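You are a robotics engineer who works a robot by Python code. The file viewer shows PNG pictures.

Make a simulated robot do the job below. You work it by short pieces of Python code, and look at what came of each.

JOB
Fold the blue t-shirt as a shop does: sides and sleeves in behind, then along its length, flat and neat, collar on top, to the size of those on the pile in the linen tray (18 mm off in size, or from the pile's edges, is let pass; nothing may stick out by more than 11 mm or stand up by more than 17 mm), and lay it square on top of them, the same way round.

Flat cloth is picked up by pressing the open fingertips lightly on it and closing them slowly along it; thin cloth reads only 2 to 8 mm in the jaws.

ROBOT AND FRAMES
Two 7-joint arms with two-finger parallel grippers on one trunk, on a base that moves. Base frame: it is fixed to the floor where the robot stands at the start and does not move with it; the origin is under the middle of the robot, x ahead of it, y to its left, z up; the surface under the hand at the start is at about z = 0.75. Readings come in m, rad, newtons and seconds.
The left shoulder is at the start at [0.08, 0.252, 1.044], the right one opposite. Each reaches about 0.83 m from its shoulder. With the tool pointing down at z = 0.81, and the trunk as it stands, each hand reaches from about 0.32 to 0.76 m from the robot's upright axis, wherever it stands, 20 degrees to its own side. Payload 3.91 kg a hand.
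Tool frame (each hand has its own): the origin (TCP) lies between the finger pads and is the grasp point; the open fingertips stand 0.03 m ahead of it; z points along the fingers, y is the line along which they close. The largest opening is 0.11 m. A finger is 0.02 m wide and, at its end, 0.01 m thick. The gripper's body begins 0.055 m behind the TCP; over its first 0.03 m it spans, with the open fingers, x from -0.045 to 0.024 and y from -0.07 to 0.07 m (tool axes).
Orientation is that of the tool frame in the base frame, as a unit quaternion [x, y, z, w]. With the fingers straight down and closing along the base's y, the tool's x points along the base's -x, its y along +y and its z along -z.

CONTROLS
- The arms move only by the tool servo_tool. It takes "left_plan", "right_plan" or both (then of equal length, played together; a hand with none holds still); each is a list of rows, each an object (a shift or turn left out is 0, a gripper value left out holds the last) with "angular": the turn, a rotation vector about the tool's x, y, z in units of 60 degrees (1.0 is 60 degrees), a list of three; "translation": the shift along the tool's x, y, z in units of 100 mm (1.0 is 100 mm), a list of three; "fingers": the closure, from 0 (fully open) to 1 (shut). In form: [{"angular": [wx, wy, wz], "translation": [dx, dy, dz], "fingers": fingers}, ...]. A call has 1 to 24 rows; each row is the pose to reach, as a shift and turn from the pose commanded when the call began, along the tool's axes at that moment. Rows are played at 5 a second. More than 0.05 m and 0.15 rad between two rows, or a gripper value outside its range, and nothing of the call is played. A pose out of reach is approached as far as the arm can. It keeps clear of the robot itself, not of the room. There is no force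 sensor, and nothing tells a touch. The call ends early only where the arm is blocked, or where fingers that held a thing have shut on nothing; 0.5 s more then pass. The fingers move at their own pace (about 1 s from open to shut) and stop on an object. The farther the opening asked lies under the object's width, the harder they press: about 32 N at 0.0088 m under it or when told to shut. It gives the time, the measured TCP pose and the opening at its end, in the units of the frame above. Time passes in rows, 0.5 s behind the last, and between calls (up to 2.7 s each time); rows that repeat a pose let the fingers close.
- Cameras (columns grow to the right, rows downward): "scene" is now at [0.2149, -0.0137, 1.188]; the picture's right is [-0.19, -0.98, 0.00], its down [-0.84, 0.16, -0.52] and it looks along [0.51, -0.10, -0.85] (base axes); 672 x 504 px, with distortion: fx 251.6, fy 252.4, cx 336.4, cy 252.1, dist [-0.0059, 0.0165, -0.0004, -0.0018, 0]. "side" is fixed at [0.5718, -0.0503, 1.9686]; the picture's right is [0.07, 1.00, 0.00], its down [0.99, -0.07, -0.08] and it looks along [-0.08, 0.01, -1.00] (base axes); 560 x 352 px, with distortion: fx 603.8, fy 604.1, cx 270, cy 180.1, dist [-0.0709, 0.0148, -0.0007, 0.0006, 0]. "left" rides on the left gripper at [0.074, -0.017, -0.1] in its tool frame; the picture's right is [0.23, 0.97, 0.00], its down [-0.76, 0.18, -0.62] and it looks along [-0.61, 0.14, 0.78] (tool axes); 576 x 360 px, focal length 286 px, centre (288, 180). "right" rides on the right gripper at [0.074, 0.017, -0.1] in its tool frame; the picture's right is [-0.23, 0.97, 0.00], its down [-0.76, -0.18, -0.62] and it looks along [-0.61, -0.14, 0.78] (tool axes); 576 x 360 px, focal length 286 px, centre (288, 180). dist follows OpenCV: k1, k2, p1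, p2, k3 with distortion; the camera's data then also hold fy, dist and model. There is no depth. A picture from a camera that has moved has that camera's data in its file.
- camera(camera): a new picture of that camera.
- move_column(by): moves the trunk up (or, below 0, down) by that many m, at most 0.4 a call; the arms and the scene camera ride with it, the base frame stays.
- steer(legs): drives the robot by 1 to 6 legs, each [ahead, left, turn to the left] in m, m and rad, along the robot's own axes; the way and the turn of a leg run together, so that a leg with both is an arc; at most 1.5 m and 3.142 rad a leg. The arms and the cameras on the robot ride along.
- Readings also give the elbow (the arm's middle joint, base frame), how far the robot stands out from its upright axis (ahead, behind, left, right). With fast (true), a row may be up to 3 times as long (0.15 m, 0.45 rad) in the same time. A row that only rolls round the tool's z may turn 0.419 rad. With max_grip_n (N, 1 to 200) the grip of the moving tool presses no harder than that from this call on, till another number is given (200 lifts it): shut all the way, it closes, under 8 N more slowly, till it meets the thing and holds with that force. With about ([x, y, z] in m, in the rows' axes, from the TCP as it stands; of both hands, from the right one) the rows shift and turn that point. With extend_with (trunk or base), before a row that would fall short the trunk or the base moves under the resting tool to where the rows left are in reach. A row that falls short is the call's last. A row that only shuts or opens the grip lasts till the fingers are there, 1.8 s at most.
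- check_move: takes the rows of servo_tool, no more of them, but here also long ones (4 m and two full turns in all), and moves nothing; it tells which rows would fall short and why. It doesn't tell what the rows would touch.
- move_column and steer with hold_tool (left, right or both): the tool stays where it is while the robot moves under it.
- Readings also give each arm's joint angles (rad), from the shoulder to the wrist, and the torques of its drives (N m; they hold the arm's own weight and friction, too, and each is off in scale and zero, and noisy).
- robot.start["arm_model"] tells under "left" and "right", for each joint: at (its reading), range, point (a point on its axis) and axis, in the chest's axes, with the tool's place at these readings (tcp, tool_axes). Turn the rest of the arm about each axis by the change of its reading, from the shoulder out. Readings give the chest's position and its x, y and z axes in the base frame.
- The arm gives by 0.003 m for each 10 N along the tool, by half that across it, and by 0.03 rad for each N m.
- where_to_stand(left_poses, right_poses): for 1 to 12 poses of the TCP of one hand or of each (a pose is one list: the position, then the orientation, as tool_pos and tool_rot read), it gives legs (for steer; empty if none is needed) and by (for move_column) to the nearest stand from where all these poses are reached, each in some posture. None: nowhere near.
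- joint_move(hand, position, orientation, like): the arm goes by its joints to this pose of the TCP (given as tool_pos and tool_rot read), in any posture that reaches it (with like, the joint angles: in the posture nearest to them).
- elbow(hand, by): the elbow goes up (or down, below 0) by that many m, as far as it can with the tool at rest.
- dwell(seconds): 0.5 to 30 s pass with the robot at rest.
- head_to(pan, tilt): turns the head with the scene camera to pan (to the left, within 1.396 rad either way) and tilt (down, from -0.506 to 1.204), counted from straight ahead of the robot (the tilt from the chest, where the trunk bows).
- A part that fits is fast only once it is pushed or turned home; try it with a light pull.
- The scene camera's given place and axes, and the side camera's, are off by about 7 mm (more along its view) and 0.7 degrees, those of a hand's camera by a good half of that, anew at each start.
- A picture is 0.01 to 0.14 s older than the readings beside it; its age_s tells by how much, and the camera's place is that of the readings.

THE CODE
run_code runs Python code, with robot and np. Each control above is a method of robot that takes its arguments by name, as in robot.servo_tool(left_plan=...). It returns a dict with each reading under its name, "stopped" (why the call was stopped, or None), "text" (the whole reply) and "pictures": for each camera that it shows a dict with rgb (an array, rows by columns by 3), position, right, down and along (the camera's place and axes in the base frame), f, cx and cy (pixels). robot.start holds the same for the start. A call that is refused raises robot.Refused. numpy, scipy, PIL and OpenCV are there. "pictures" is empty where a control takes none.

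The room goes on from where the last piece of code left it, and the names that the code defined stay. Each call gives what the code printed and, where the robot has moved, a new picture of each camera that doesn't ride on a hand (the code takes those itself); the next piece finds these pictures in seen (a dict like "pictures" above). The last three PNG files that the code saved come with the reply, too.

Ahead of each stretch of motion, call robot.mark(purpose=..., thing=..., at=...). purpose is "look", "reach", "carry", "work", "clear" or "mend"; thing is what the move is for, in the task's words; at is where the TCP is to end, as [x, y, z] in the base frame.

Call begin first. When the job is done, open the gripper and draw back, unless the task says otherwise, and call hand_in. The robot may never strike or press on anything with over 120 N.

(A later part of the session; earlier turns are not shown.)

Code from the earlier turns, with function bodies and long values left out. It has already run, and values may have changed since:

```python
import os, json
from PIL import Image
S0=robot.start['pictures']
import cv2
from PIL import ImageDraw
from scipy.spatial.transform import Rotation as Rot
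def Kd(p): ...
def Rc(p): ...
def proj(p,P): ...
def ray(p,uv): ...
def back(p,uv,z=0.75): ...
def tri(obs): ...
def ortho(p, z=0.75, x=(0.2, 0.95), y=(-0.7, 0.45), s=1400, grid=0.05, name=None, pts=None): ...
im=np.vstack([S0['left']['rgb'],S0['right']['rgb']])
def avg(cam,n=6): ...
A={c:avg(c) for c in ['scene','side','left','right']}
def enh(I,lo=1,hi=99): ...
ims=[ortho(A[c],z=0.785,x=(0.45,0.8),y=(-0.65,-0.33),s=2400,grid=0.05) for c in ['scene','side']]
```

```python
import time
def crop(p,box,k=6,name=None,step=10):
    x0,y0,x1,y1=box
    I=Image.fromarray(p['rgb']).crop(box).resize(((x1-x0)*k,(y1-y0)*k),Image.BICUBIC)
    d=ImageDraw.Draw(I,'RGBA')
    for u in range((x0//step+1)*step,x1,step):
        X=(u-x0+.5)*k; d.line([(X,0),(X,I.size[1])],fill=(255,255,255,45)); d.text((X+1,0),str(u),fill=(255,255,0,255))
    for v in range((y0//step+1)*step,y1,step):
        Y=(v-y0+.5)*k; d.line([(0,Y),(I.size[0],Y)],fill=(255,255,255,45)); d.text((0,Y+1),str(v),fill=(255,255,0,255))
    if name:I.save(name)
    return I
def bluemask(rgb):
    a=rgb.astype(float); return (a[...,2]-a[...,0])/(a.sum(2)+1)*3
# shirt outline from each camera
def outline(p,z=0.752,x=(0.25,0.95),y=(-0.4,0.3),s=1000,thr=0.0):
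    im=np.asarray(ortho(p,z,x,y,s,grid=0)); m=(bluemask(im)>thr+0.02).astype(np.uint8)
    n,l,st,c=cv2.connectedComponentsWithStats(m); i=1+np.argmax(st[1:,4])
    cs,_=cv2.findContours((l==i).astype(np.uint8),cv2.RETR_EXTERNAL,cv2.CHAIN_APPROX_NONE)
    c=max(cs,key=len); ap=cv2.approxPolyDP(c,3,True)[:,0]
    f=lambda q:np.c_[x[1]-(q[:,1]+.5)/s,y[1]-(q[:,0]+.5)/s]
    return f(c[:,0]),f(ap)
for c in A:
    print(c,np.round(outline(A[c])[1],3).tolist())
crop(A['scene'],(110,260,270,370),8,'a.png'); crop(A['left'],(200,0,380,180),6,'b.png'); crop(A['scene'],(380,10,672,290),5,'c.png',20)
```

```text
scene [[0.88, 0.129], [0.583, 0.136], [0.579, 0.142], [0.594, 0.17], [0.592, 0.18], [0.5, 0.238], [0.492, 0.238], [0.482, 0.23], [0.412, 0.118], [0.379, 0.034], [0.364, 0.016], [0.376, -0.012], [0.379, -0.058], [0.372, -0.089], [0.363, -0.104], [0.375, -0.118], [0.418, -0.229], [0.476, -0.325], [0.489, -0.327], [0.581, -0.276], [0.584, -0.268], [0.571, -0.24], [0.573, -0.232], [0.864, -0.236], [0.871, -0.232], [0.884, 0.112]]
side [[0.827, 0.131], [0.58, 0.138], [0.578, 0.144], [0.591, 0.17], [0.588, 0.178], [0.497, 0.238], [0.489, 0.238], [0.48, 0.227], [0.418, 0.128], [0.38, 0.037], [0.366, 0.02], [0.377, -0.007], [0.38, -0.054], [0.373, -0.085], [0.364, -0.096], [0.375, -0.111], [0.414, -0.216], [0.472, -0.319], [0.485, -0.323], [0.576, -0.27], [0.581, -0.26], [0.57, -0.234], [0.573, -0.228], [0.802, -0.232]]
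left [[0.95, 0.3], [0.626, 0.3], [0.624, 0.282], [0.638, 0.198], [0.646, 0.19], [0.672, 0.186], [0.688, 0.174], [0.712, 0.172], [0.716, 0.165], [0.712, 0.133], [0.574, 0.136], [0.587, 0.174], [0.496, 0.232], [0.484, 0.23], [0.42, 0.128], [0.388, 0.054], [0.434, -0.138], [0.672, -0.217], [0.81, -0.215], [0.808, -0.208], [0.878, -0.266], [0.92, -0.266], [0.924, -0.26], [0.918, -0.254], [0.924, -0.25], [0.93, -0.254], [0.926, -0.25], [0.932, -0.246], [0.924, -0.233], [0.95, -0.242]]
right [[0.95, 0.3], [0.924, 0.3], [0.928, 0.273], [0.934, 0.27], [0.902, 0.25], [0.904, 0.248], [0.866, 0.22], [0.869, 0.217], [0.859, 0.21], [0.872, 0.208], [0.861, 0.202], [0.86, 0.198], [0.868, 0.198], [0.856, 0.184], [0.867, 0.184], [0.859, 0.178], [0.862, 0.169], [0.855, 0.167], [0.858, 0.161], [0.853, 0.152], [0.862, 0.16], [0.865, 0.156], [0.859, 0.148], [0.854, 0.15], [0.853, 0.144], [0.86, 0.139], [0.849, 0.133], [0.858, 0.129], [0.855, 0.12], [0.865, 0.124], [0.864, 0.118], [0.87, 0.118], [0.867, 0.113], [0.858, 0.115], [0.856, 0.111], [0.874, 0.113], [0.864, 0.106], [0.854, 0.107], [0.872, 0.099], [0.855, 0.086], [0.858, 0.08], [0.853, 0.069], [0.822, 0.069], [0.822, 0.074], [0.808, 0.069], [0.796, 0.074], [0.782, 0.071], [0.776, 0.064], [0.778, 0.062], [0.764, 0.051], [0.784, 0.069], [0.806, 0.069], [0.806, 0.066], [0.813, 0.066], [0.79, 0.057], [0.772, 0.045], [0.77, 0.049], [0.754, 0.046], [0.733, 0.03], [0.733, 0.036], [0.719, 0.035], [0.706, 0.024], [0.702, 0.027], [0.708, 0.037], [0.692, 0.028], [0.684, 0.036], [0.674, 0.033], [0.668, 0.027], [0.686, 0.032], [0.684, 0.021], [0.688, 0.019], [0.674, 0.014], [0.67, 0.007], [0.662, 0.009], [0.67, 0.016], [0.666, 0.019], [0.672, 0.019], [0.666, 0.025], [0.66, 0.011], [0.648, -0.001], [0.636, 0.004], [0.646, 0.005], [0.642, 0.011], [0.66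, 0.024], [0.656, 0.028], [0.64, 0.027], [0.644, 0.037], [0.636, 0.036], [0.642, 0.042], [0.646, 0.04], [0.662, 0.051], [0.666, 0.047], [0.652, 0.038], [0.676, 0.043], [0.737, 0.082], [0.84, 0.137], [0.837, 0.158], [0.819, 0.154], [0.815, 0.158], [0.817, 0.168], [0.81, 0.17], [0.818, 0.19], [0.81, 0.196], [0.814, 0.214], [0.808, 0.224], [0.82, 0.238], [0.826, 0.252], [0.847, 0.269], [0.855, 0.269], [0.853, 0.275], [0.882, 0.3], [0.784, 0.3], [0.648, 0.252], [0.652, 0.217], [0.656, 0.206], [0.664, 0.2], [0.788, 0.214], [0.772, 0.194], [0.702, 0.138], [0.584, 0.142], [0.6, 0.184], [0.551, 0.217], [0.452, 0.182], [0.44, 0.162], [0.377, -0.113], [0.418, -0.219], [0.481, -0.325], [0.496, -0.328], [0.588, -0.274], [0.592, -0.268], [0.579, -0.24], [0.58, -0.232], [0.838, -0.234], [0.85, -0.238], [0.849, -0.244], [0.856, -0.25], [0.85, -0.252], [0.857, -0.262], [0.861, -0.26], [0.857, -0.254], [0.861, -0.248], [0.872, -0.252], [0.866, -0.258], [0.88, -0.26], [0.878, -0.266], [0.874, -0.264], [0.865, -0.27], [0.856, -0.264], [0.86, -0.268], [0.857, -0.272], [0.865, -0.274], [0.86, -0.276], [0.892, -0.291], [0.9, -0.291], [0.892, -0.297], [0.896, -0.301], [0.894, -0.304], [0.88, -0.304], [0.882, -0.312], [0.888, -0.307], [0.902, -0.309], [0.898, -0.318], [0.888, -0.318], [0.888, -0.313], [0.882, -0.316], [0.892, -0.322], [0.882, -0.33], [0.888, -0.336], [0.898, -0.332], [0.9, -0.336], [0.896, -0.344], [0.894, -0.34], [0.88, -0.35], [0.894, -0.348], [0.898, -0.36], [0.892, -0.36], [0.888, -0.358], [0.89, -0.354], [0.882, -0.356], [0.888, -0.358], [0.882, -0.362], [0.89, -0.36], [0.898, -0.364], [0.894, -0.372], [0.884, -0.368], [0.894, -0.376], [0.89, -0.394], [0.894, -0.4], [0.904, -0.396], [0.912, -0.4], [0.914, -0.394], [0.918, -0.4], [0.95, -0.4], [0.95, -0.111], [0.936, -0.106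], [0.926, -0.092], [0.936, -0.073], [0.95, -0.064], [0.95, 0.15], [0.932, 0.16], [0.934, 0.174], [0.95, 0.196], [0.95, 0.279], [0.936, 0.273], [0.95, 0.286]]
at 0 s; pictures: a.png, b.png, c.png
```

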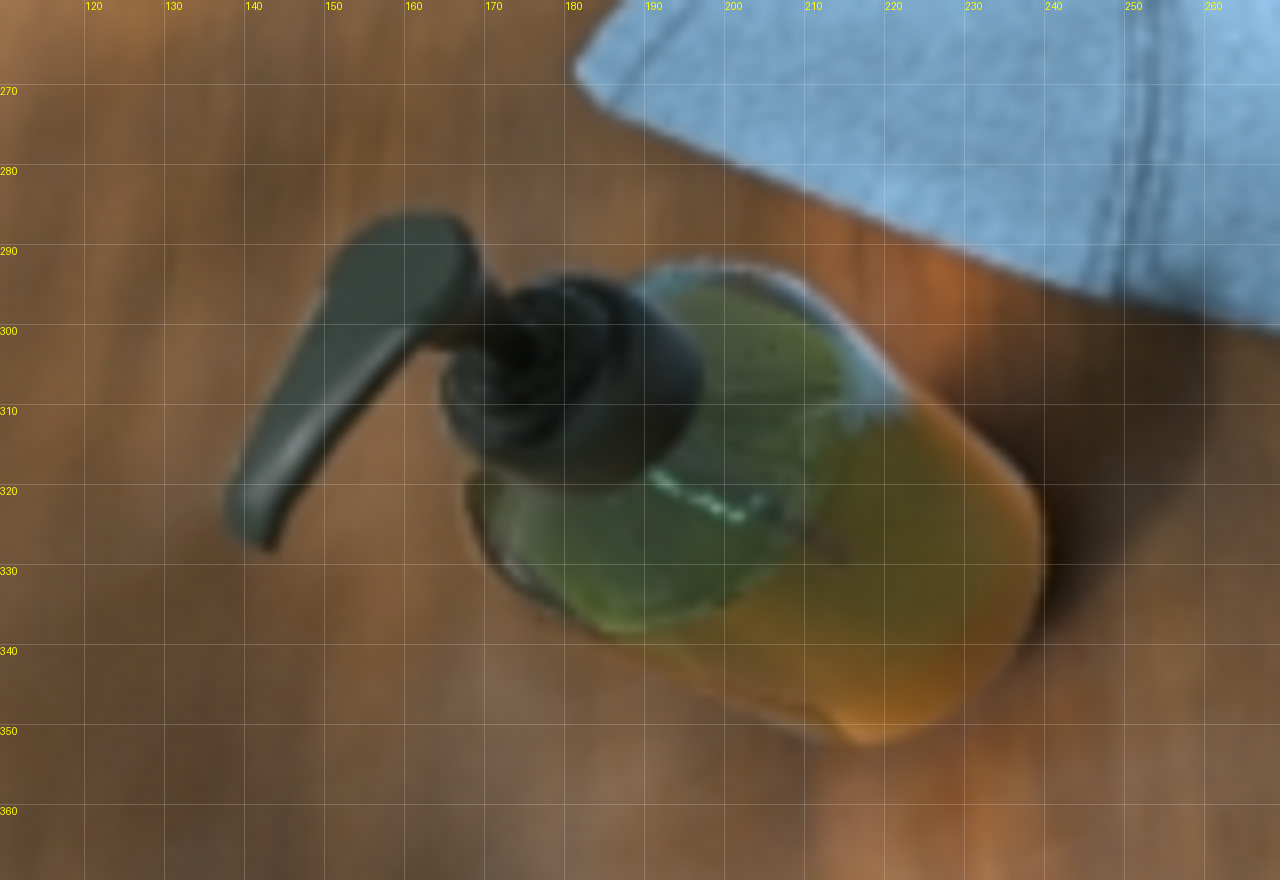

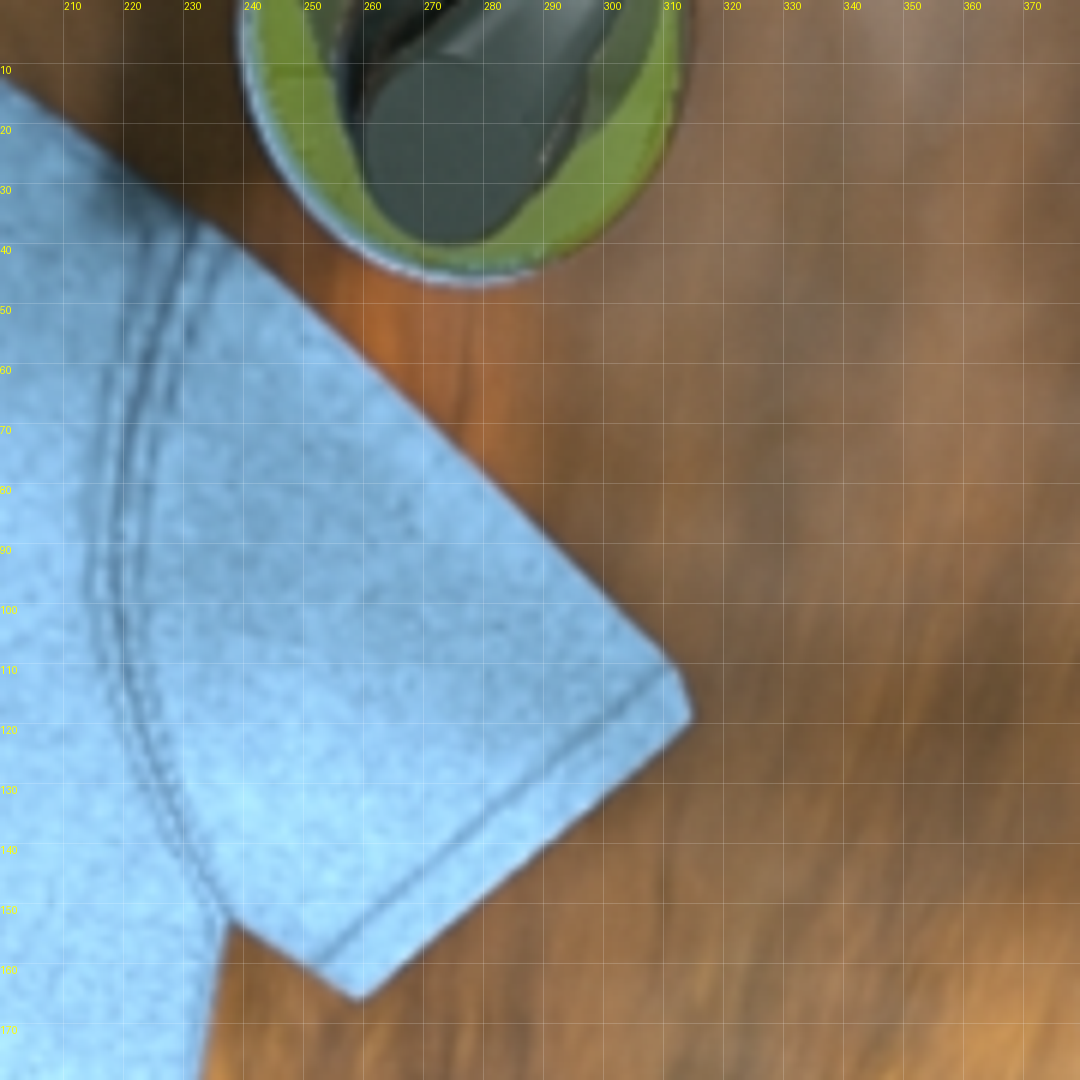

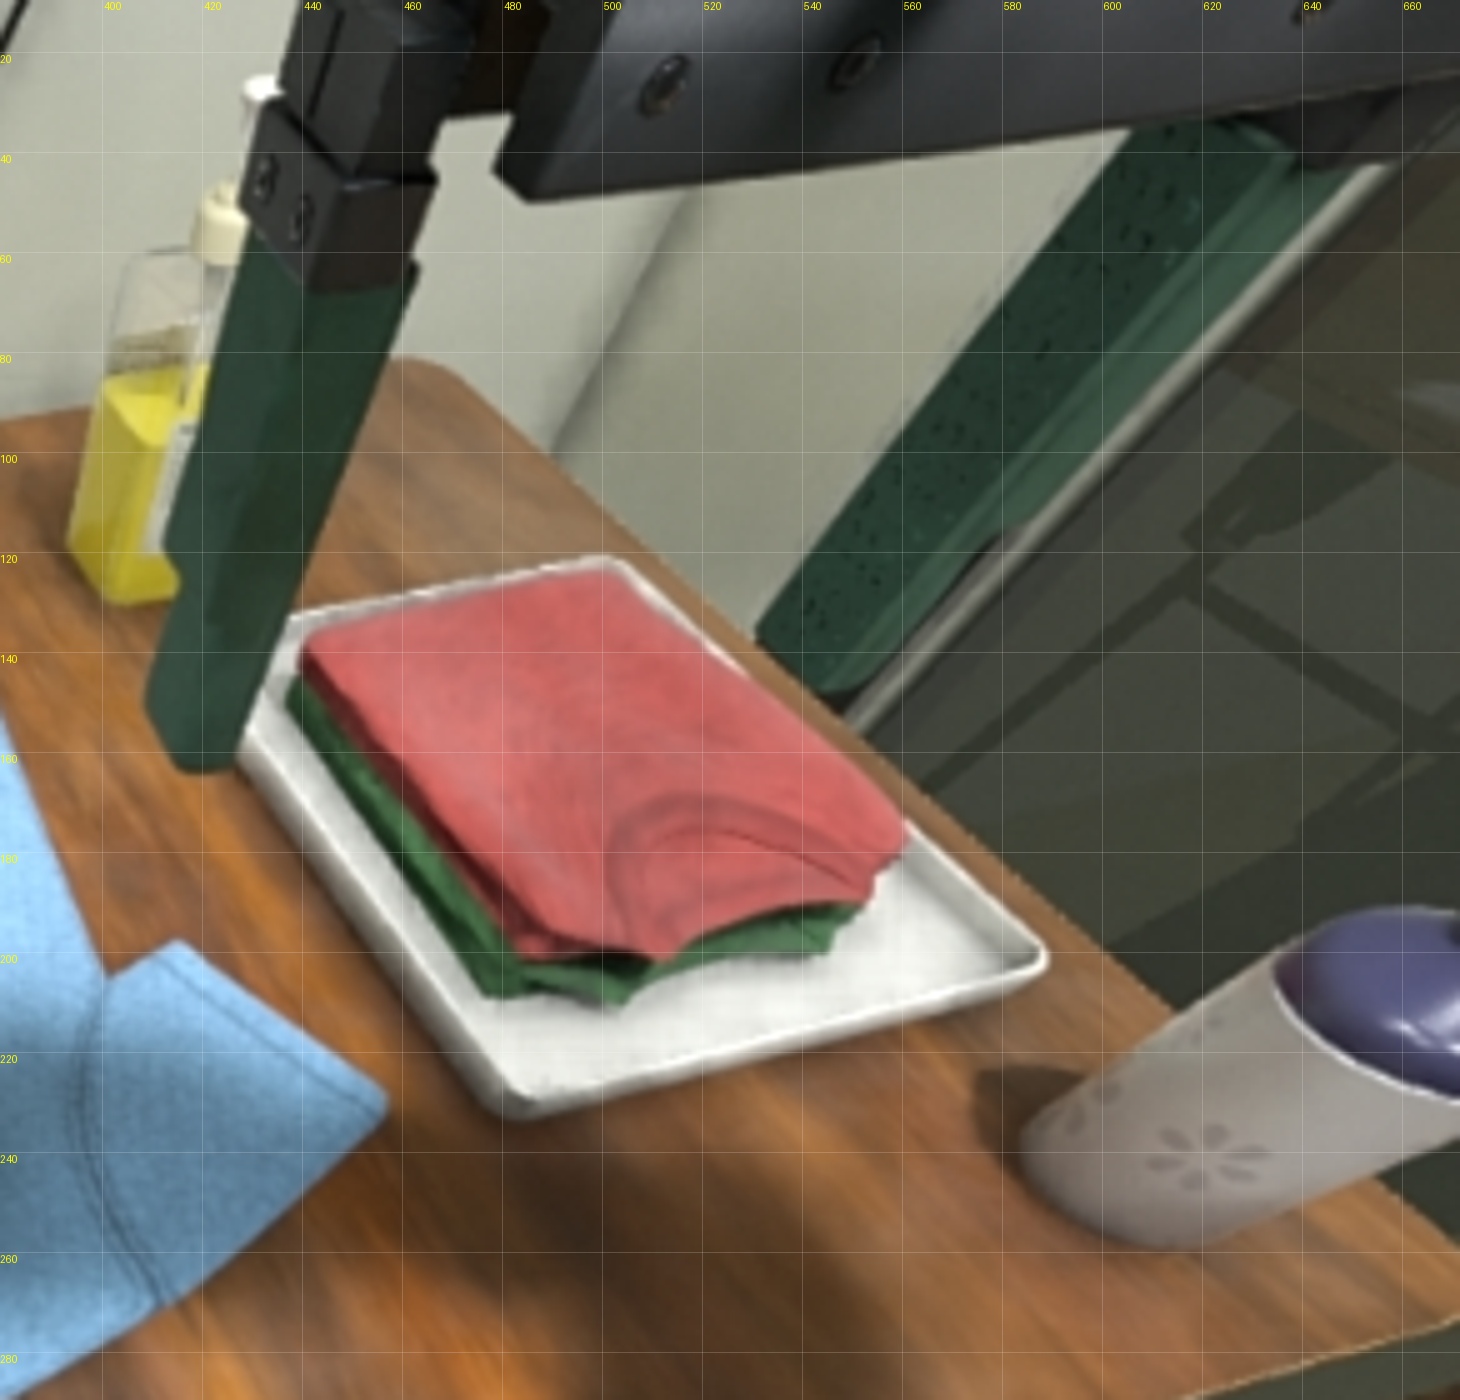

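```python
from scipy.optimize import least_squares
feat={'slL':(0.493,0.235),'slL2':(0.592,0.175),'apL':(0.578,0.138),'slR':(0.48,-0.323),'slR2':(0.583,-0.266),'apR':(0.571,-0.23),'col':(0.448,-0.043),'tipL':(0.37,0.018),'tipR':(0.368,-0.1),'shL':(0.42,0.108),'shR':(0.412,-0.195),'hL':(0.882,0.128),'hR':(0.872,-0.235)}
vis={'side':['slL','slL2','apL','slR','slR2','apR','col','tipL','tipR','shL','shR'],'left':['slL','slL2','apL','col','shL'],'right':['slL2','apL','slR','slR2','apR','col','shR']}
def patch(p,c,h,s=2000):
    im=np.asarray(ortho(p,0.752,(c[0]-h,c[0]+h+1e-9),(c[1]-h,c[1]+h+1e-9),s,grid=0)).astype(np.float32)
    b=bluemask(im).astype(np.float32); g=np.log(im.mean(2)+1); g=cv2.GaussianBlur(g,(0,0),2)-cv2.GaussianBlur(g,(0,0),10)
    return np.dstack([cv2.GaussianBlur(b,(0,0),2)*0.3,g]).astype(np.float32)
obs={'scene':{k:proj(A['scene'],[*v,0.752]) for k,v in feat.items()}}
for c in vis:
    obs[c]={}
    for k in vis[c]:
        T=patch(A['scene'],feat[k],0.016);I=patch(A[c],feat[k],0.030)
        r=cv2.matchTemplate(I,T,cv2.TM_CCOEFF_NORMED);_,mx,_,(u,v)=cv2.minMaxLoc(r)
        d=np.array([-(v-28)/2000,-(u-28)/2000]); print(c,k,d*1000,round(mx,2))
        if mx>0.6: obs[c][k]=proj(A[c],[*(feat[k]+d),0.752])
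cams=['scene','side','left','right'];keys=list(feat)
def adj(p,e):
    q=dict(p);R=Rc(p);q['position']=p['position']+e[:3]@R
    R2=Rot.from_rotvec(e[3:]).as_matrix()@R;q['right'],q['down'],q['along']=R2;return q
sig={'scene':[.004,.004,.006]+[.007]*3,'side':[.004,.004,.006]+[.007]*3,'left':[.003]*3+[.005]*3,'right':[.003]*3+[.005]*3}
def res(v):
    r=[];z=v[0];E=v[1:25].reshape(4,6);P=v[25:].reshape(-1,2)
    for i,c in enumerate(cams):
        q=adj(A[c],E[i]);r+=list(E[i]/sig[c])
        for k,uv in obs[c].items(): r+=list((proj(q,[*P[keys.index(k)],z])-uv)/0.4)
    r.append((z-0.752)/0.01);return np.array(r)
s=least_squares(res,np.r_[0.752,np.zeros(24),np.array([feat[k] for k in keys]).ravel()],x_scale=0.005)
cov=np.linalg.inv(s.jac.T@s.jac);print('z',s.x[0],np.sqrt(cov[0,0]),s.cost)
E0=dict(zip(cams,s.x[1:25].reshape(4,6)));print({c:np.round(E0[c],4) for c in cams})
print({k:np.round(p,3).tolist() for k,p in zip(keys,s.x[25:].reshape(-1,2))})
C={c:adj(A[c],E0[c]) for c in cams}
X,r=tri([(C['scene'],(160,293)),(C['left'],(275,23))]);print('pump',X,r, back(C['scene'],[(140,324)],X[2]))
print('bottle base',back(C['scene'],[(240,328),(218,352)],0.75))
for n,a,b in [('red tipL',(512,202),(201/3,635/3)),('red tipR',(553,190),(47/3,667/3)),('red collar',(520,169),(125/3,768/3)),('green corner',(477,209),(305/3,649/3)),('tray corner',(484,230),(327/3,555/3))]:
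    print(n,tri([(C['scene'],a),(C['side'],np.array(b)-0.33)]))
print('back edge',back(C['scene'],[(120,132),(300,104),(460,81)],0.75))
print('yellow',back(C['scene'],[(393,118),(402,130),(415,129)],0.75))
```

```text
side slL [-2. -1.] 0.97
side slL2 [-4.5 -1.5] 0.98
side apL [-2.  1.] 0.99
side slR [-1.  7.] 0.94
side slR2 [-4.5  7.5] 0.96
side apR [-3.  5.] 0.97
side col [-1.  4.] 0.93
side tipL [1.5 3. ] 0.97
side tipR [2. 5.] 0.92
side shL [1.  1.5] 0.96
side shR [1.5 5.5] 0.89
left slL [-4.5 -6. ] 0.98
left slL2 [-8.5 -4. ] 0.98
left apL [-6.5 -1.5] 0.98
left col [0.5 4.5] 0.86
left shL [ 1.  -1.5] 0.96
right slL2 [5. 7.] 0.98
right apL [5. 5.] 0.99
right slR [ 7.  -0.5] 0.98
right slR2 [7. 1.] 0.97
right apR [7.5 0. ] 0.99
right col [5. 2.] 0.89
right shR [ 6.5 -0.5] 0.98
z 0.7513725377191564 0.0036458085958704163 19.890370084102152
{'scene': array([ 0.0001, -0.0025,  0.0068,  0.0046, -0.003 ,  0.0057]), 'side': array([-0.0007,  0.0005, -0.0038,  0.0007,  0.0039,  0.0062]), 'left': array([ 0.0001,  0.0023, -0.0079,  0.0018,  0.0033, -0.0017]), 'right': array([ 0.0016, -0.0046,  0.0063, -0.0052,  0.0079,  0.0023])}
{'slL': [0.491, 0.229], 'slL2': [0.588, 0.17], 'apL': [0.575, 0.134], 'slR': [0.482, -0.322], 'slR2': [0.582, -0.265], 'apR': [0.571, -0.23], 'col': [0.448, -0.045], 'tipL': [0.371, 0.015], 'tipR': [0.37, -0.102], 'shL': [0.421, 0.104], 'shR': [0.414, -0.196], 'hL': [0.872, 0.124], 'hR': [0.866, -0.233]}
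pump [0.35693423 0.15283333 0.92424205] [array([-0.2,  0.3]), array([-0.3,  0.4])] [[0.32593449 0.16657475 0.92424205]]
bottle base [[0.35837492 0.12301704 0.75      ]
 [0.32599436 0.15740751 0.75      ]]
red tipL (array([ 0.51325994, -0.45773036,  0.77758691]), [array([0.3, 0.1]), array([0.3, 0.2])])
red tipR (array([ 0.52815837, -0.56328109,  0.77845545]), [array([0.1, 0. ]), array([0.1, 0. ])])
red collar (array([ 0.59499737, -0.51180172,  0.78914994]), [array([-2.1, -0.3]), array([-1.7, -1.3])])
green corner (array([ 0.5255902 , -0.39481039,  0.75436473]), [array([0.2, 0. ]), array([0.2, 0.1])])
tray corner (array([ 0.46383428, -0.3744714 ,  0.76381061]), [array([0.3, 0.1]), array([0.2, 0.2])])
back edge [[ 0.96018892  0.446125    0.75      ]
 [ 1.01968937 -0.05416592  0.75      ]
 [ 1.06202292 -0.60397593  0.75      ]]
yellow [[ 0.898616   -0.31632704  0.75      ]
 [ 0.83823941 -0.32414431  0.75      ]
 [ 0.83612118 -0.36227813  0.75      ]]
at 0 s; pictures: none, as the robot has not moved
```

```python
def ori(yaw=0,tilt=0,tdir=0):
    # fingers down, closing along y; yaw (deg) about z; then tilt the fingers by tilt deg toward base direction tdir (deg)
    R0=Rot.from_quat([0,1,0,0]); R=Rot.from_euler('z',yaw,degrees=True)*R0
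    d=np.radians(tdir); ax=np.array([np.sin(d),-np.cos(d),0])
    return Rot.from_rotvec(ax*np.radians(tilt))*R
def tcp(tip,R): return np.asarray(tip,float)-R.apply([0,0,0.03])
def P7(tip,R): return list(map(float,np.r_[tcp(tip,R),R.as_quat()]))
print(ori(0,30,0).apply([0,0,1]))
for nm,Rl,Rr,x in [('x-close vertical',ori(90),ori(-90),0.845),('y-close 0',ori(),ori(),0.855),('y-close 20',ori(0,20),ori(0,20),0.855),('y-close 35',ori(0,35),ori(0,35),0.855),('y-close 50',ori(0,50),ori(0,50),0.855)]:
    r=robot.where_to_stand(left_poses=[P7([x,0.10,0.75],Rl)],right_poses=[P7([x,-0.21,0.75],Rr)]); print(nm,r['text'] if r else r)
for nm,Rl,Rr,x in [('hang x-close 60',ori(90,60),ori(-90,60),0.82),('hang y 60',ori(0,60),ori(0,60),0.82),('hang y 80',ori(0,80),ori(0,80),0.82),('hang y 30',ori(0,30),ori(0,30),0.82)]:
    r=robot.where_to_stand(left_poses=[P7([x,0.07,1.25],Rl)],right_poses=[P7([x,-0.24,1.25],Rr)]); print(nm,r['text'] if r else r)
for nm,Rl,Rr,x in [('end x',ori(90,0),ori(-90,0),0.33),('end x 30',ori(90,30),ori(-90,30),0.33),('end y 30',ori(0,30),ori(0,30),0.33)]:
    r=robot.where_to_stand(left_poses=[P7([x,0.03,.755],Rl)],right_poses=[P7([x+.03,-0.28,.755],Rr)]); print(nm,r['text'] if r else r)
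```

```text
[ 0.5        0.        -0.8660254]
x-close vertical legs: None
by: None
y-close 0 legs: None
by: None
y-close 20 legs: None
by: None
y-close 35 legs: [[0.075, -0.075, 0.0]]
by: -0.1
y-close 50 legs: [[0.075, -0.075, 0.0]]
by: -0.1
hang x-close 60 legs: [[0.075, -0.075, 0.0]]
by: 0.1
hang y 60 legs: [[0.075, -0.075, 0.0]]
by: 0.1
hang y 80 legs: [[0.075, -0.075, 0.0]]
by: 0.1
hang y 30 legs: None
by: None
end x legs: []
by: 0.0
end x 30 legs: []
by: 0.1
end y 30 legs: []
by: 0.1
at 0 s; pictures: scene, side
```

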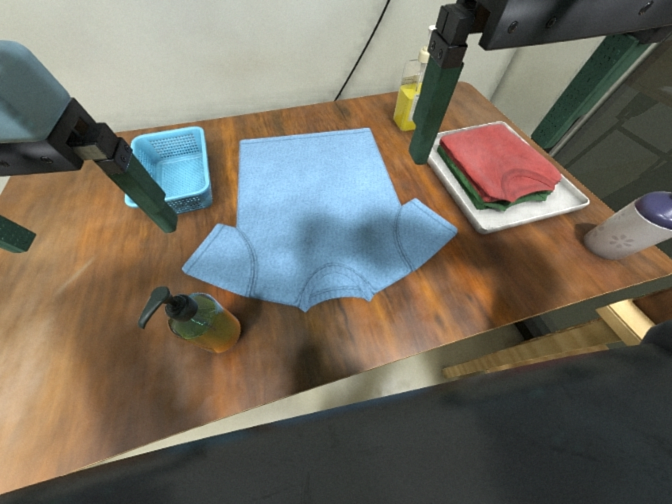

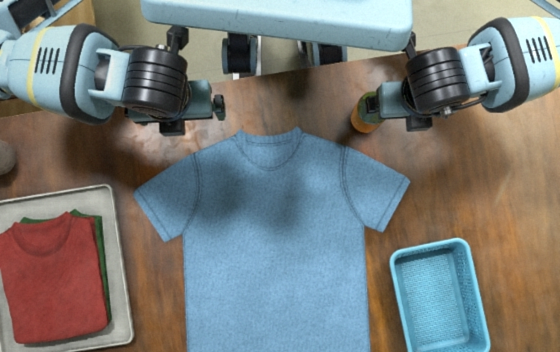

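```python
for x in [0.70,0.72,0.74,0.76,0.78,0.80,0.82,0.85,0.9,1.0]:
    r=robot.where_to_stand(left_poses=[P7([x,0.11,0.75],ori())],right_poses=[P7([x,-0.11,0.75],ori())]); 
    r2=robot.where_to_stand(left_poses=[P7([x,0.25,0.75],ori())]); 
    print(x,r['legs'],r['by'],'|',r2['legs'],r2['by'])
cmd={h:(np.array(robot.start[h+'_tool_pos']),Rot.from_quat(robot.start[h+'_tool_rot'])) for h in('left','right')}
def row(h,p,R,f=None,base=None):
    p0,R0=base or cmd[h]
    d={'translation':[float(v) for v in R0.inv().apply(np.asarray(p)-p0)*10],'angular':[float(v) for v in (R0.inv()*R).as_rotvec()/(np.pi/3)]}
    if f is not None:d['fingers']=float(f)
    return d
for t in (0,20,35,50):
    R=ori(0,t)
    r=robot.check_move(left_plan=[row('left',tcp([0.855,0.10,0.75],R),R)],right_plan=[row('right',tcp([0.855,-0.21,0.75],R),R)]);print(t,r['text'])
```

```text
0.7 [[0.075, 0.0, 0.0]] -0.1 | [[0.075, 0.0, 0.0], [0.0, 0.0, -0.262]] 0.0
0.72 [[0.075, 0.0, 0.0]] -0.1 | [[0.075, 0.0, 0.0], [0.0, 0.0, -0.262]] 0.0
0.74 [[0.075, 0.0, 0.0]] -0.1 | [[0.075, 0.0, 0.0], [0.0, 0.0, -0.262]] -0.1
0.76 [[0.075, 0.0, 0.0]] -0.1 | [[0.075, 0.0, 0.0], [0.0, 0.0, -0.524]] 0.0
0.78 None None | [[0.075, 0.075, 0.0], [0.0, 0.0, -0.524]] 0.0
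0.8 None None | [[0.075, 0.0, 0.0], [0.0, 0.0, -0.524]] -0.1
0.82 None None | [[0.075, 0.0, 0.0], [0.0, 0.0, -0.524]] -0.1
0.85 None None | [[0.075, 0.0, 0.0], [0.0, 0.0, -0.524]] -0.1
0.9 None None | [[0.075, 0.0, 0.0], [0.0, 0.0, -1.047]] 0.0
1.0 None None | [[0.45, 0.675, 0.0], [0.0, 0.0, -1.571]] 0.0
0 left hand would fall short: row 1 (row 1: the arm is stretched; short by 0.166 m and 0.0 rad; no clear posture reaches the last pose from here; it does with the base 0.2 m ahead and 0.0 to the left and the trunk moved by -0.15; with extend_with the robot looks for a place from which the rows are in reach)
right hand would fall short: row 1 (row 1: the arm is stretched; short by 0.158 m and 0.0 rad; no clear posture reaches the last pose from here; it does with the base 0.2 m ahead and 0.0 to the left; with extend_with the robot looks for a place from which the rows are in reach)
20 left hand would fall short: row 1 (row 1: the arm is stretched; short by 0.098 m and 0.07 rad; no clear posture reaches the last pose from here; it does with the base 0.1 m ahead and 0.0 to the left and the trunk moved by -0.15; with extend_with the robot looks for a place from which the rows are in reach)
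right hand would fall short: row 1 (row 1: the arm is stretched; short by 0.082 m and 0.052 rad; no clear posture reaches the last pose from here; it does with the base 0.1 m ahead and 0.0 to the left and the trunk moved by -0.15; with extend_with the robot looks for a place from which the rows are in reach)
35 left hand would fall short: row 1 (row 1: the arm is stretched; short by 0.043 m and 0.052 rad; the last pose is in reach with the trunk moved by -0.15 m; with extend_with the robot looks for a place from which the rows are in reach)
right hand would fall short: row 1 (row 1: joint 7 at its end (1 is at the shoulder); short by 0.022 m and 0.017 rad; the last pose is in reach with the trunk moved by -0.1 m; with extend_with the robot looks for a place from which the rows are in reach)
50 every row is in reach
at 0 s; pictures: scene, side
```

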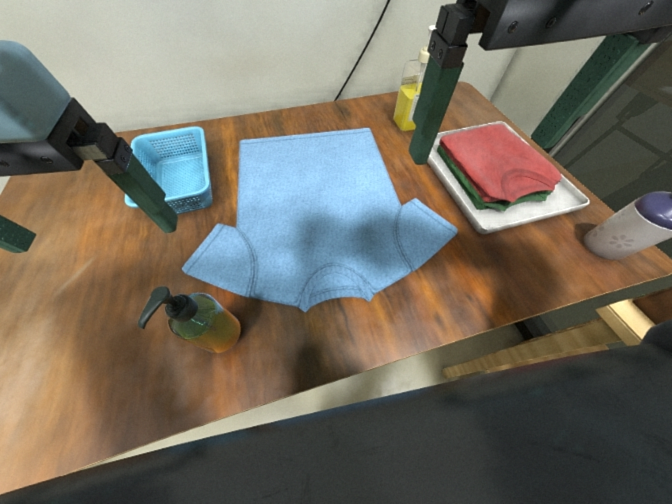

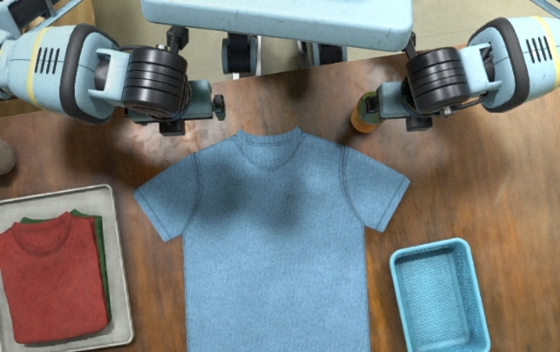

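```python
from scipy.spatial.transform import Slerp
H=('left','right'); last=robot.start; fing={'left':0.,'right':0.}; log=[]
def meas(h,r=None):
    r=r or last; return np.array(r[h+'_tool_pos']),Rot.from_quat(r[h+'_tool_rot'])
def sync(hs=H):
    for h in hs: cmd[h]=meas(h)
def tipof(pR): return pR[0]+pR[1].apply([0,0,0.03])
def F(w): return float(np.clip(1-w/0.11,0,1))
def show(r=None):
    r=r or last
    print('t',r['time_s'],'stopped',r['stopped'],'base',r['robot x, y, heading'])
    for h in H:
        m=meas(h,r); print(h,'tip',np.round(tipof(m),4),'err mm',np.round((m[0]-cmd[h][0])*1000,1),'rot',np.round((m[1]*cmd[h][1].inv()).as_rotvec(),3),'w',r[h+'_grip_width'],'elb',r[h+'_elbow'],'q',np.round(r[h+'_joint angles'],2).tolist(),'tq',r[h+'_joint torques'])
def mkrows(h,seq):  # seq: (tip,R,width or None)
    return [row(h,tcp(t,R),R,None if w is None else F(w)) for t,R,w in seq]
def play(left=None,right=None,check=False,**kw):
    global last
    S={h:s for h,s in zip(H,(left,right)) if s}
    n=max(len(s) for s in S.values())
    S={h:list(s)+[s[-1]]*(n-len(s)) for h,s in S.items()}
    k=int(np.ceil(n/24)); cuts=np.linspace(0,n,k+1).round().astype(int)
    if check:
        idx=np.unique(np.linspace(0,n-1,min(n,24)).round().astype(int))
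        r=robot.check_move(**{h+'_plan':mkrows(h,[s[i] for i in idx]) for h,s in S.items()}); print(r['text']); return r
    for a,b in zip(cuts[:-1],cuts[1:]):
        last=robot.servo_tool(**{h+'_plan':mkrows(h,s[a:b]) for h,s in S.items()},**kw); log.append({k:v for k,v in last.items() if k!='pictures'})
        if last['stopped']:
            print('STOPPED',last['text']); sync(); return last
        for h,s in S.items(): cmd[h]=(tcp(s[b-1][0],s[b-1][1]),s[b-1][1])
    return last
def path(h,way,n,w0=None,ease=True,start=None):
    # smooth path through waypoints (tip,R,width); n rows
    from scipy.interpolate import PchipInterpolator
    t0,R0=start or (tipof(cmd[h]),cmd[h][1])
    P=np.array([t0]+[np.asarray(w[0],float) for w in way]); Rs=[R0]+[w[1] for w in way]
    d=[max(np.linalg.norm(P[i+1]-P[i]),(Rs[i].inv()*Rs[i+1]).magnitude()/3,1e-4) for i in range(len(way))]
    s=np.r_[0,np.cumsum(d)];s/=s[-1]
    u=np.arange(1,n+1)/n
    if ease: u=0.5*u+0.5*(0.5-0.5*np.cos(np.pi*u))
    u=np.clip(u,0,1)
    PP=PchipInterpolator(s,P)(u); RR=Slerp(s,Rot.concatenate(Rs))(u)
    ws=[w[2] for w in way]
    if all(w is None for w in ws): W=[None]*n
    else:
        w0=last[h+'_grip_width'] if w0 is None else w0
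        W=list(np.interp(u,s,[w0]+ws))
    return [(PP[i],RR[i],W[i]) for i in range(n)]
def steps(h,seq):
    P=np.array([cmd[h][0]]+[tcp(t,R) for t,R,w in seq]);Rs=[cmd[h][1]]+[q[1] for q in seq]
    return np.linalg.norm(np.diff(P,axis=0),axis=1).max().round(3),round(max((a.inv()*b).magnitude() for a,b in zip(Rs[:-1],Rs[1:])),3)
def pic(c,n=1):
    return adj(avg(c,n),E0[c])
print(np.round(outline(C['scene'])[1],3).tolist())
robot.mark(purpose='reach',thing='hem corners of the blue t-shirt',at=[0.85,0.097,0.78])
last=robot.steer(legs=[[0.065,-0.06,0]]); sync(); show()
Rh=ori(-1,32,-1)
sl=path('left',[([0.70,0.10,0.90],ori(0,20),0.07),([0.855,0.097,0.785],Rh,0.042)],16)
sr=path('right',[([0.70,-0.21,0.92],ori(0,20),0.07),([0.850,-0.205,0.785],Rh,0.042)],16)
print(steps('left',sl),steps('right',sr))
r=play(sl,sr,check=True)
```

```text
[[0.868, 0.126], [0.579, 0.132], [0.576, 0.138], [0.59, 0.165], [0.589, 0.174], [0.497, 0.232], [0.482, 0.226], [0.418, 0.122], [0.38, 0.031], [0.365, 0.012], [0.373, -0.001], [0.38, -0.033], [0.378, -0.077], [0.365, -0.106], [0.376, -0.118], [0.414, -0.22], [0.472, -0.321], [0.49, -0.326], [0.58, -0.276], [0.584, -0.268], [0.57, -0.238], [0.573, -0.231], [0.846, -0.234], [0.864, -0.229], [0.872, 0.107]]
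t 1.6 stopped None base [0.0619, -0.0586, 0.005]
left tip [0.4629 0.1116 0.9866] err mm [0. 0. 0.] rot [0. 0. 0.] w 0.1101 elb [0.3789, 0.403, 1.156] q [2.6, 0.77, -1.54, 2.12, 2.03, -1.7, 1.38] tq [17.25, -3.88, 4.28, -4.48, 0.16, -0.12, -0.14]
right tip [ 0.4568 -0.2403  1.0413] err mm [0. 0. 0.] rot [0. 0. 0.] w 0.1101 elb [0.3661, -0.524, 1.1769] q [2.69, 0.78, -1.48, 2.04, -1.01, 1.79, -1.8] tq [13.86, -3.26, 5.79, -4.83, 0.22, -0.18, 0.16]
(np.float64(0.034), 0.05) (np.float64(0.037), 0.048)
every row is in reach
at 2 s; pictures: scene, side
```

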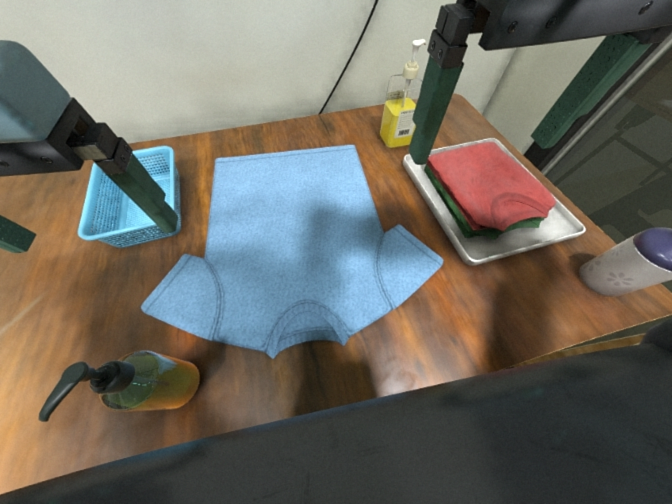

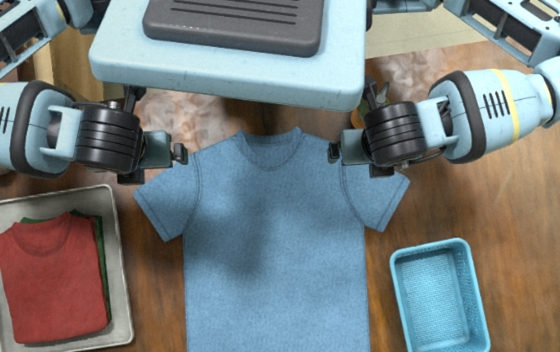

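```python
C1={c:pic(c,4) for c in ['scene','side']}
print(np.round(outline(C1['scene'])[1],3).tolist())
t0=time.time(); r=play(sl,sr); print(time.time()-t0); show()
Hl,Hr=pic('left'),pic('right')
Image.fromarray(np.vstack([Hl['rgb'],Hr['rgb']])).resize((1152,1440),Image.LANCZOS).save('a.png')
ims=[ortho(Hl,0.752,(0.78,0.92),(0.02,0.18),4000,0.01),ortho(Hr,0.752,(0.78,0.92),(-0.29,-0.13),4000,0.01)]
def hcat(ims,name):
    hgt=max(i.size[1] for i in ims);O=Image.new('RGB',(sum(i.size[0] for i in ims),hgt));x=0
    for i in ims:O.paste(i,(x,0));x+=i.size[0]
    O.save(name)
hcat(ims,'b.png')
```

```text
[[0.869, 0.126], [0.578, 0.132], [0.577, 0.14], [0.591, 0.168], [0.587, 0.176], [0.499, 0.231], [0.491, 0.232], [0.48, 0.222], [0.416, 0.12], [0.38, 0.03], [0.366, 0.014], [0.379, -0.023], [0.38, -0.064], [0.373, -0.092], [0.364, -0.103], [0.376, -0.118], [0.416, -0.224], [0.478, -0.325], [0.493, -0.326], [0.58, -0.276], [0.584, -0.268], [0.57, -0.236], [0.573, -0.231], [0.857, -0.234], [0.863, -0.23], [0.874, 0.111]]
3.4254674911499023
t 5.4 stopped None base [0.0621, -0.0588, 0.005]
left tip [0.855  0.0969 0.7853] err mm [-0.1 -0.2  0.3] rot [ 0.004 -0.003 -0.002] w 0.0413 elb [0.4741, 0.2491, 1.022] q [2.1, 0.26, -1.74, 0.88, 1.27, -0.96, 0.74] tq [29.4, -0.45, 3.64, -1.97, -0.16, 0.29, -0.22]
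right tip [ 0.8503 -0.2058  0.7846] err mm [ 0.2 -0.8 -0.4] rot [ 0.002 -0.003 -0.003] w 0.041 elb [0.475, -0.3641, 1.0219] q [2.1, 0.24, -1.74, 0.9, -1.91, 0.98, -2.31] tq [24.11, -0.39, 5.56, -2.17, -0.07, -0.46, 0.15]
at 5 s; pictures: scene, side, a.png, b.png
```

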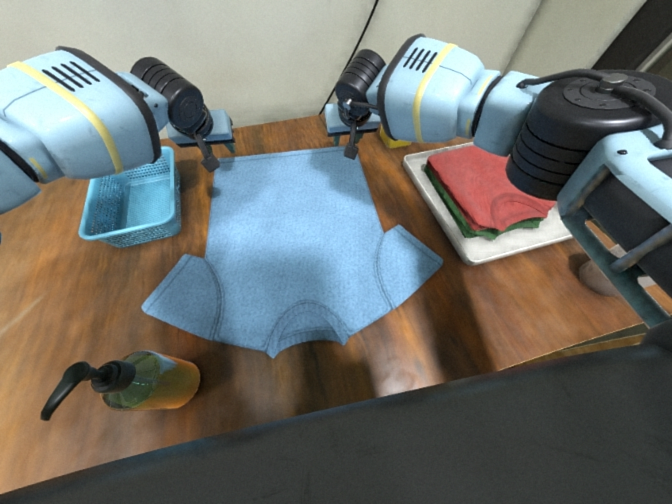

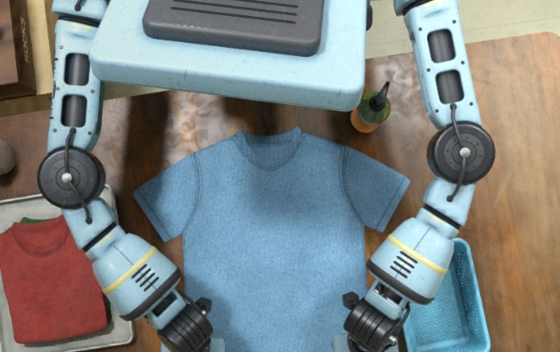

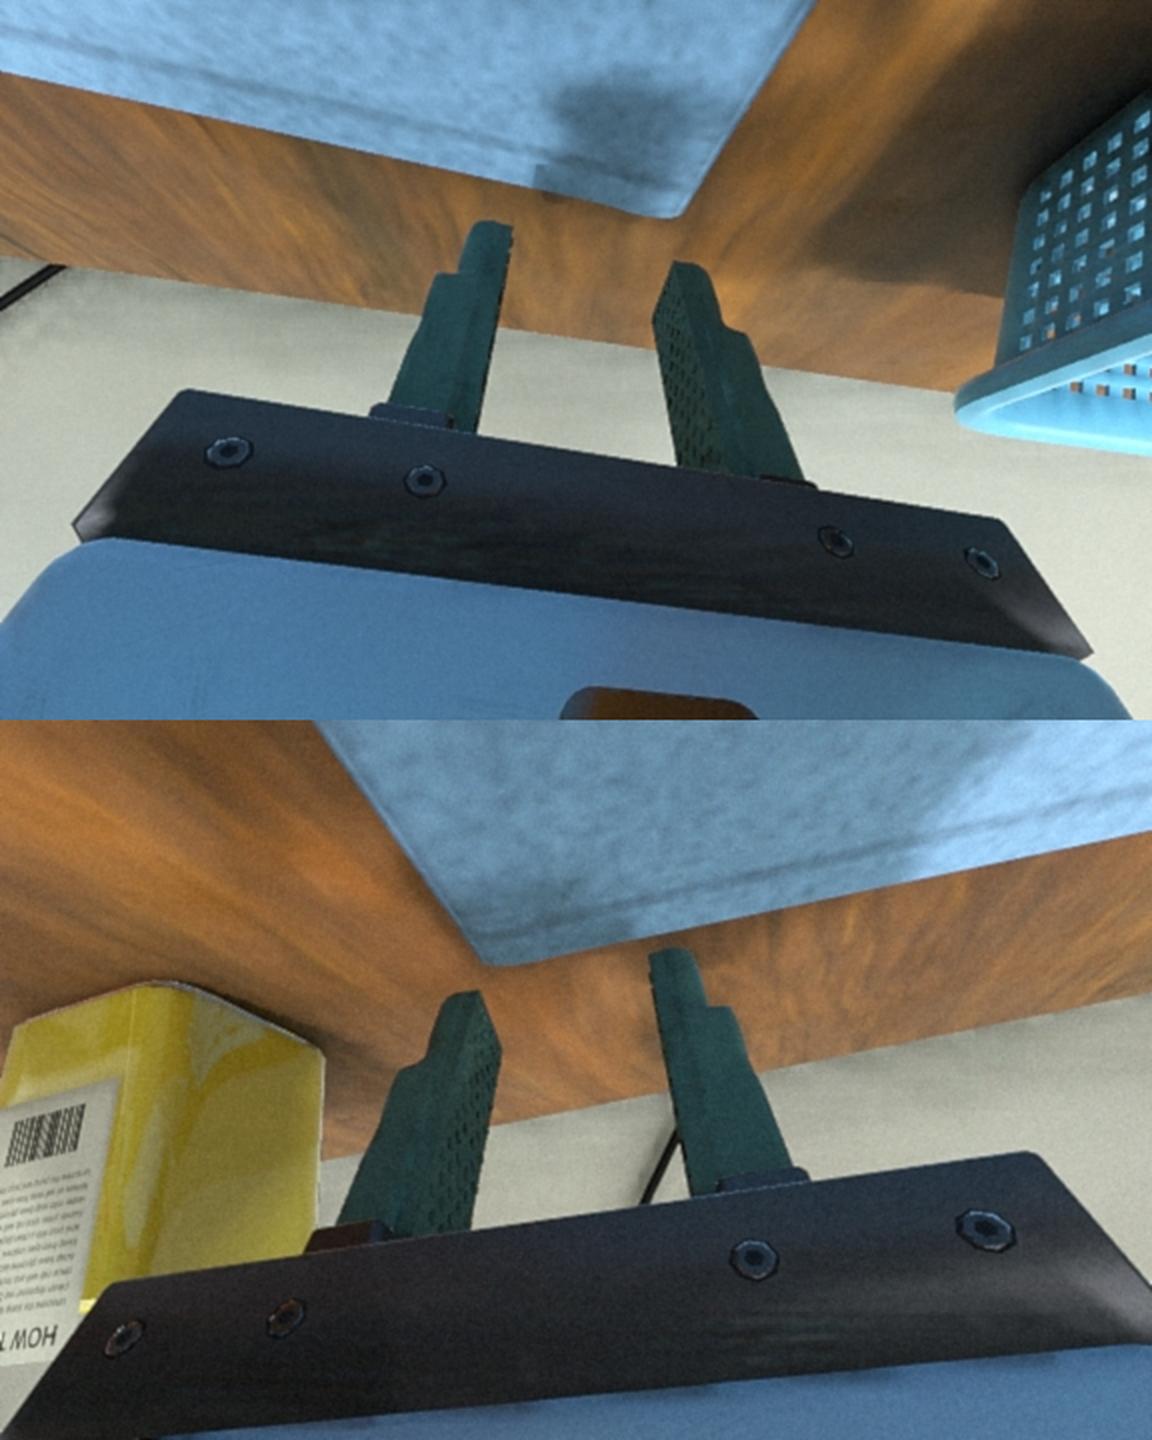

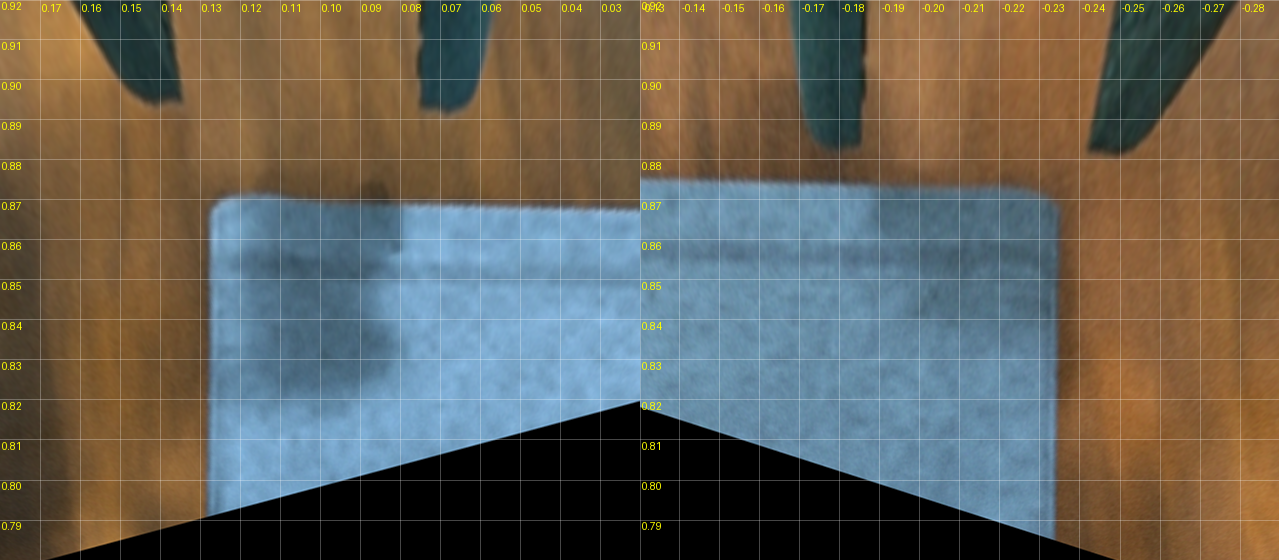

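```python
AM=robot.start['arm_model']
def fk(h,q,r=None):
    r=r or last; m=AM[h]; Rch=np.array(r['chest axes']).T; pch=np.array(r['chest position'])
    R=np.eye(3);t=np.zeros(3);pts=[];axs=[]
    for i in range(7):
        p=R@np.array(m['point'][i])+t;a=R@np.array(m['axis'][i]);a/=np.linalg.norm(a)
        pts.append(p);axs.append(a)
        Q=Rot.from_rotvec(a*(q[i]-m['at'][i])).as_matrix(); R=Q@R; t=Q@(t-p)+p
    T=R@np.array(m['tcp'])+t; TA=R@np.array(m['tool_axes']).T
    return Rch@T+pch,Rch@TA,np.array(pts)@Rch.T+pch,np.array(axs)@Rch.T
def Jz(h,r=None):
    r=r or last;T,TA,pts,axs=fk(h,r[h+'_joint angles'],r);tip=T+TA[:,2]*0.03
    return np.cross(axs,tip-pts)[:,2]
def fz(h,ref,r=None):
    r=r or last;j=Jz(h,r);dt=np.array(r[h+'_joint torques'])-np.array(ref[h+'_joint torques'])
    return float(-(j@dt)/(j@j))
for h in H: print(h,fk(h,last[h+'_joint angles'])[0],last[h+'_tool_pos'],np.round(Jz(h),2))
pl=np.array([0.859,0.098,0.762]);pr=np.array([0.857,-0.204,0.762])
r=play(path('left',[(pl,Rh,None)],4),path('right',[(pr,Rh,None)],4)); show(); ref=last
def touch(hs,zmin,dz=0.002,thr=3.0,lag=0.0012,ref=None):
    ref=ref or last; act=list(hs); e0={h:meas(h)[0][2]-cmd[h][0][2] for h in hs}
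    while act:
        S={h:[(tipof(cmd[h])-[0,0,dz],cmd[h][1],None)] for h in act}
        play(**S)
        for h in list(act):
            e=meas(h)[0][2]-cmd[h][0][2]-e0[h];f=fz(h,ref);z=tipof(cmd[h])[2]
            print(h,'z %.4f lag %.1f mm  F %.1f'%(z,e*1000,f))
            if (f>thr and e>0.0003) or e>lag+0.0006 or f>2*thr or z<=zmin+1e-6 or last['stopped']: act.remove(h)
touch(H,0.748)
show()
def hands(name='a.png',k=2):
    a,b=pic('left'),pic('right')
    Image.fromarray(np.vstack([a['rgb'],b['rgb']])).resize((576*k,720*k),Image.LANCZOS).save(name); return a,b
Hl,Hr=hands()
```

```text
left [0.83873104 0.09715434 0.81022926] [0.839, 0.0971, 0.8107] [ 0.71 -0.01  0.28 -0.05 -0.07  0.09 -0.  ]
right [ 0.83367257 -0.20488184  0.80960434] [0.8343, -0.2055, 0.81] [ 0.7  -0.01  0.27 -0.05 -0.07 -0.08  0.  ]
t 6.6 stopped None base [0.0621, -0.0588, 0.005]
left tip [0.8588 0.0983 0.7625] err mm [-0.3  0.2  0.5] rot [ 0.004 -0.003 -0.004] w 0.0413 elb [0.474, 0.241, 1.0079] q [2.05, 0.24, -1.73, 0.82, 1.26, -0.92, 0.72] tq [29.69, -0.99, 3.1, -1.61, -0.21, 0.31, -0.07]
right tip [ 0.8576 -0.2043  0.7621] err mm [ 0.5 -0.3  0.1] rot [ 0.002 -0.003 -0.003] w 0.041 elb [0.4748, -0.3489, 1.0069] q [2.05, 0.2, -1.74, 0.8, -1.9, 0.94, -2.35] tq [23.71, -0.85, 4.8, -1.86, -0.12, -0.55, 0.19]
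left z 0.7600 lag 0.0 mm  F 1.2
right z 0.7600 lag 0.9 mm  F 2.1
left z 0.7580 lag 0.3 mm  F 0.7
right z 0.7580 lag 2.7 mm  F 4.0
left z 0.7560 lag 0.3 mm  F 0.5
left z 0.7540 lag 0.4 mm  F 1.5
left z 0.7520 lag 1.8 mm  F 4.9
t 9.4 stopped None base [0.0621, -0.0588, 0.005]
left tip [0.8585 0.0979 0.7543] err mm [-0.6 -0.2  2.3] rot [ 0.004 -0.003 -0.002] w 0.0413 elb [0.473, 0.238, 1.0022] q [2.04, 0.23, -1.73, 0.8, 1.25, -0.91, 0.72] tq [25.82, -1.17, 2.74, -1.11, -0.04, 0.23, -0.12]
right tip [ 0.8574 -0.2043  0.7608] err mm [ 0.3 -0.4  2.8] rot [ 0.004 -0.005 -0.004] w 0.041 elb [0.4749, -0.3491, 1.0059] q [2.05, 0.2, -1.74, 0.8, -1.91, 0.93, -2.35] tq [21.05, -1.26, 3.69, -1.92, 0.12, -0.21, 0.15]
at 9 s; pictures: scene, side, a.png
```

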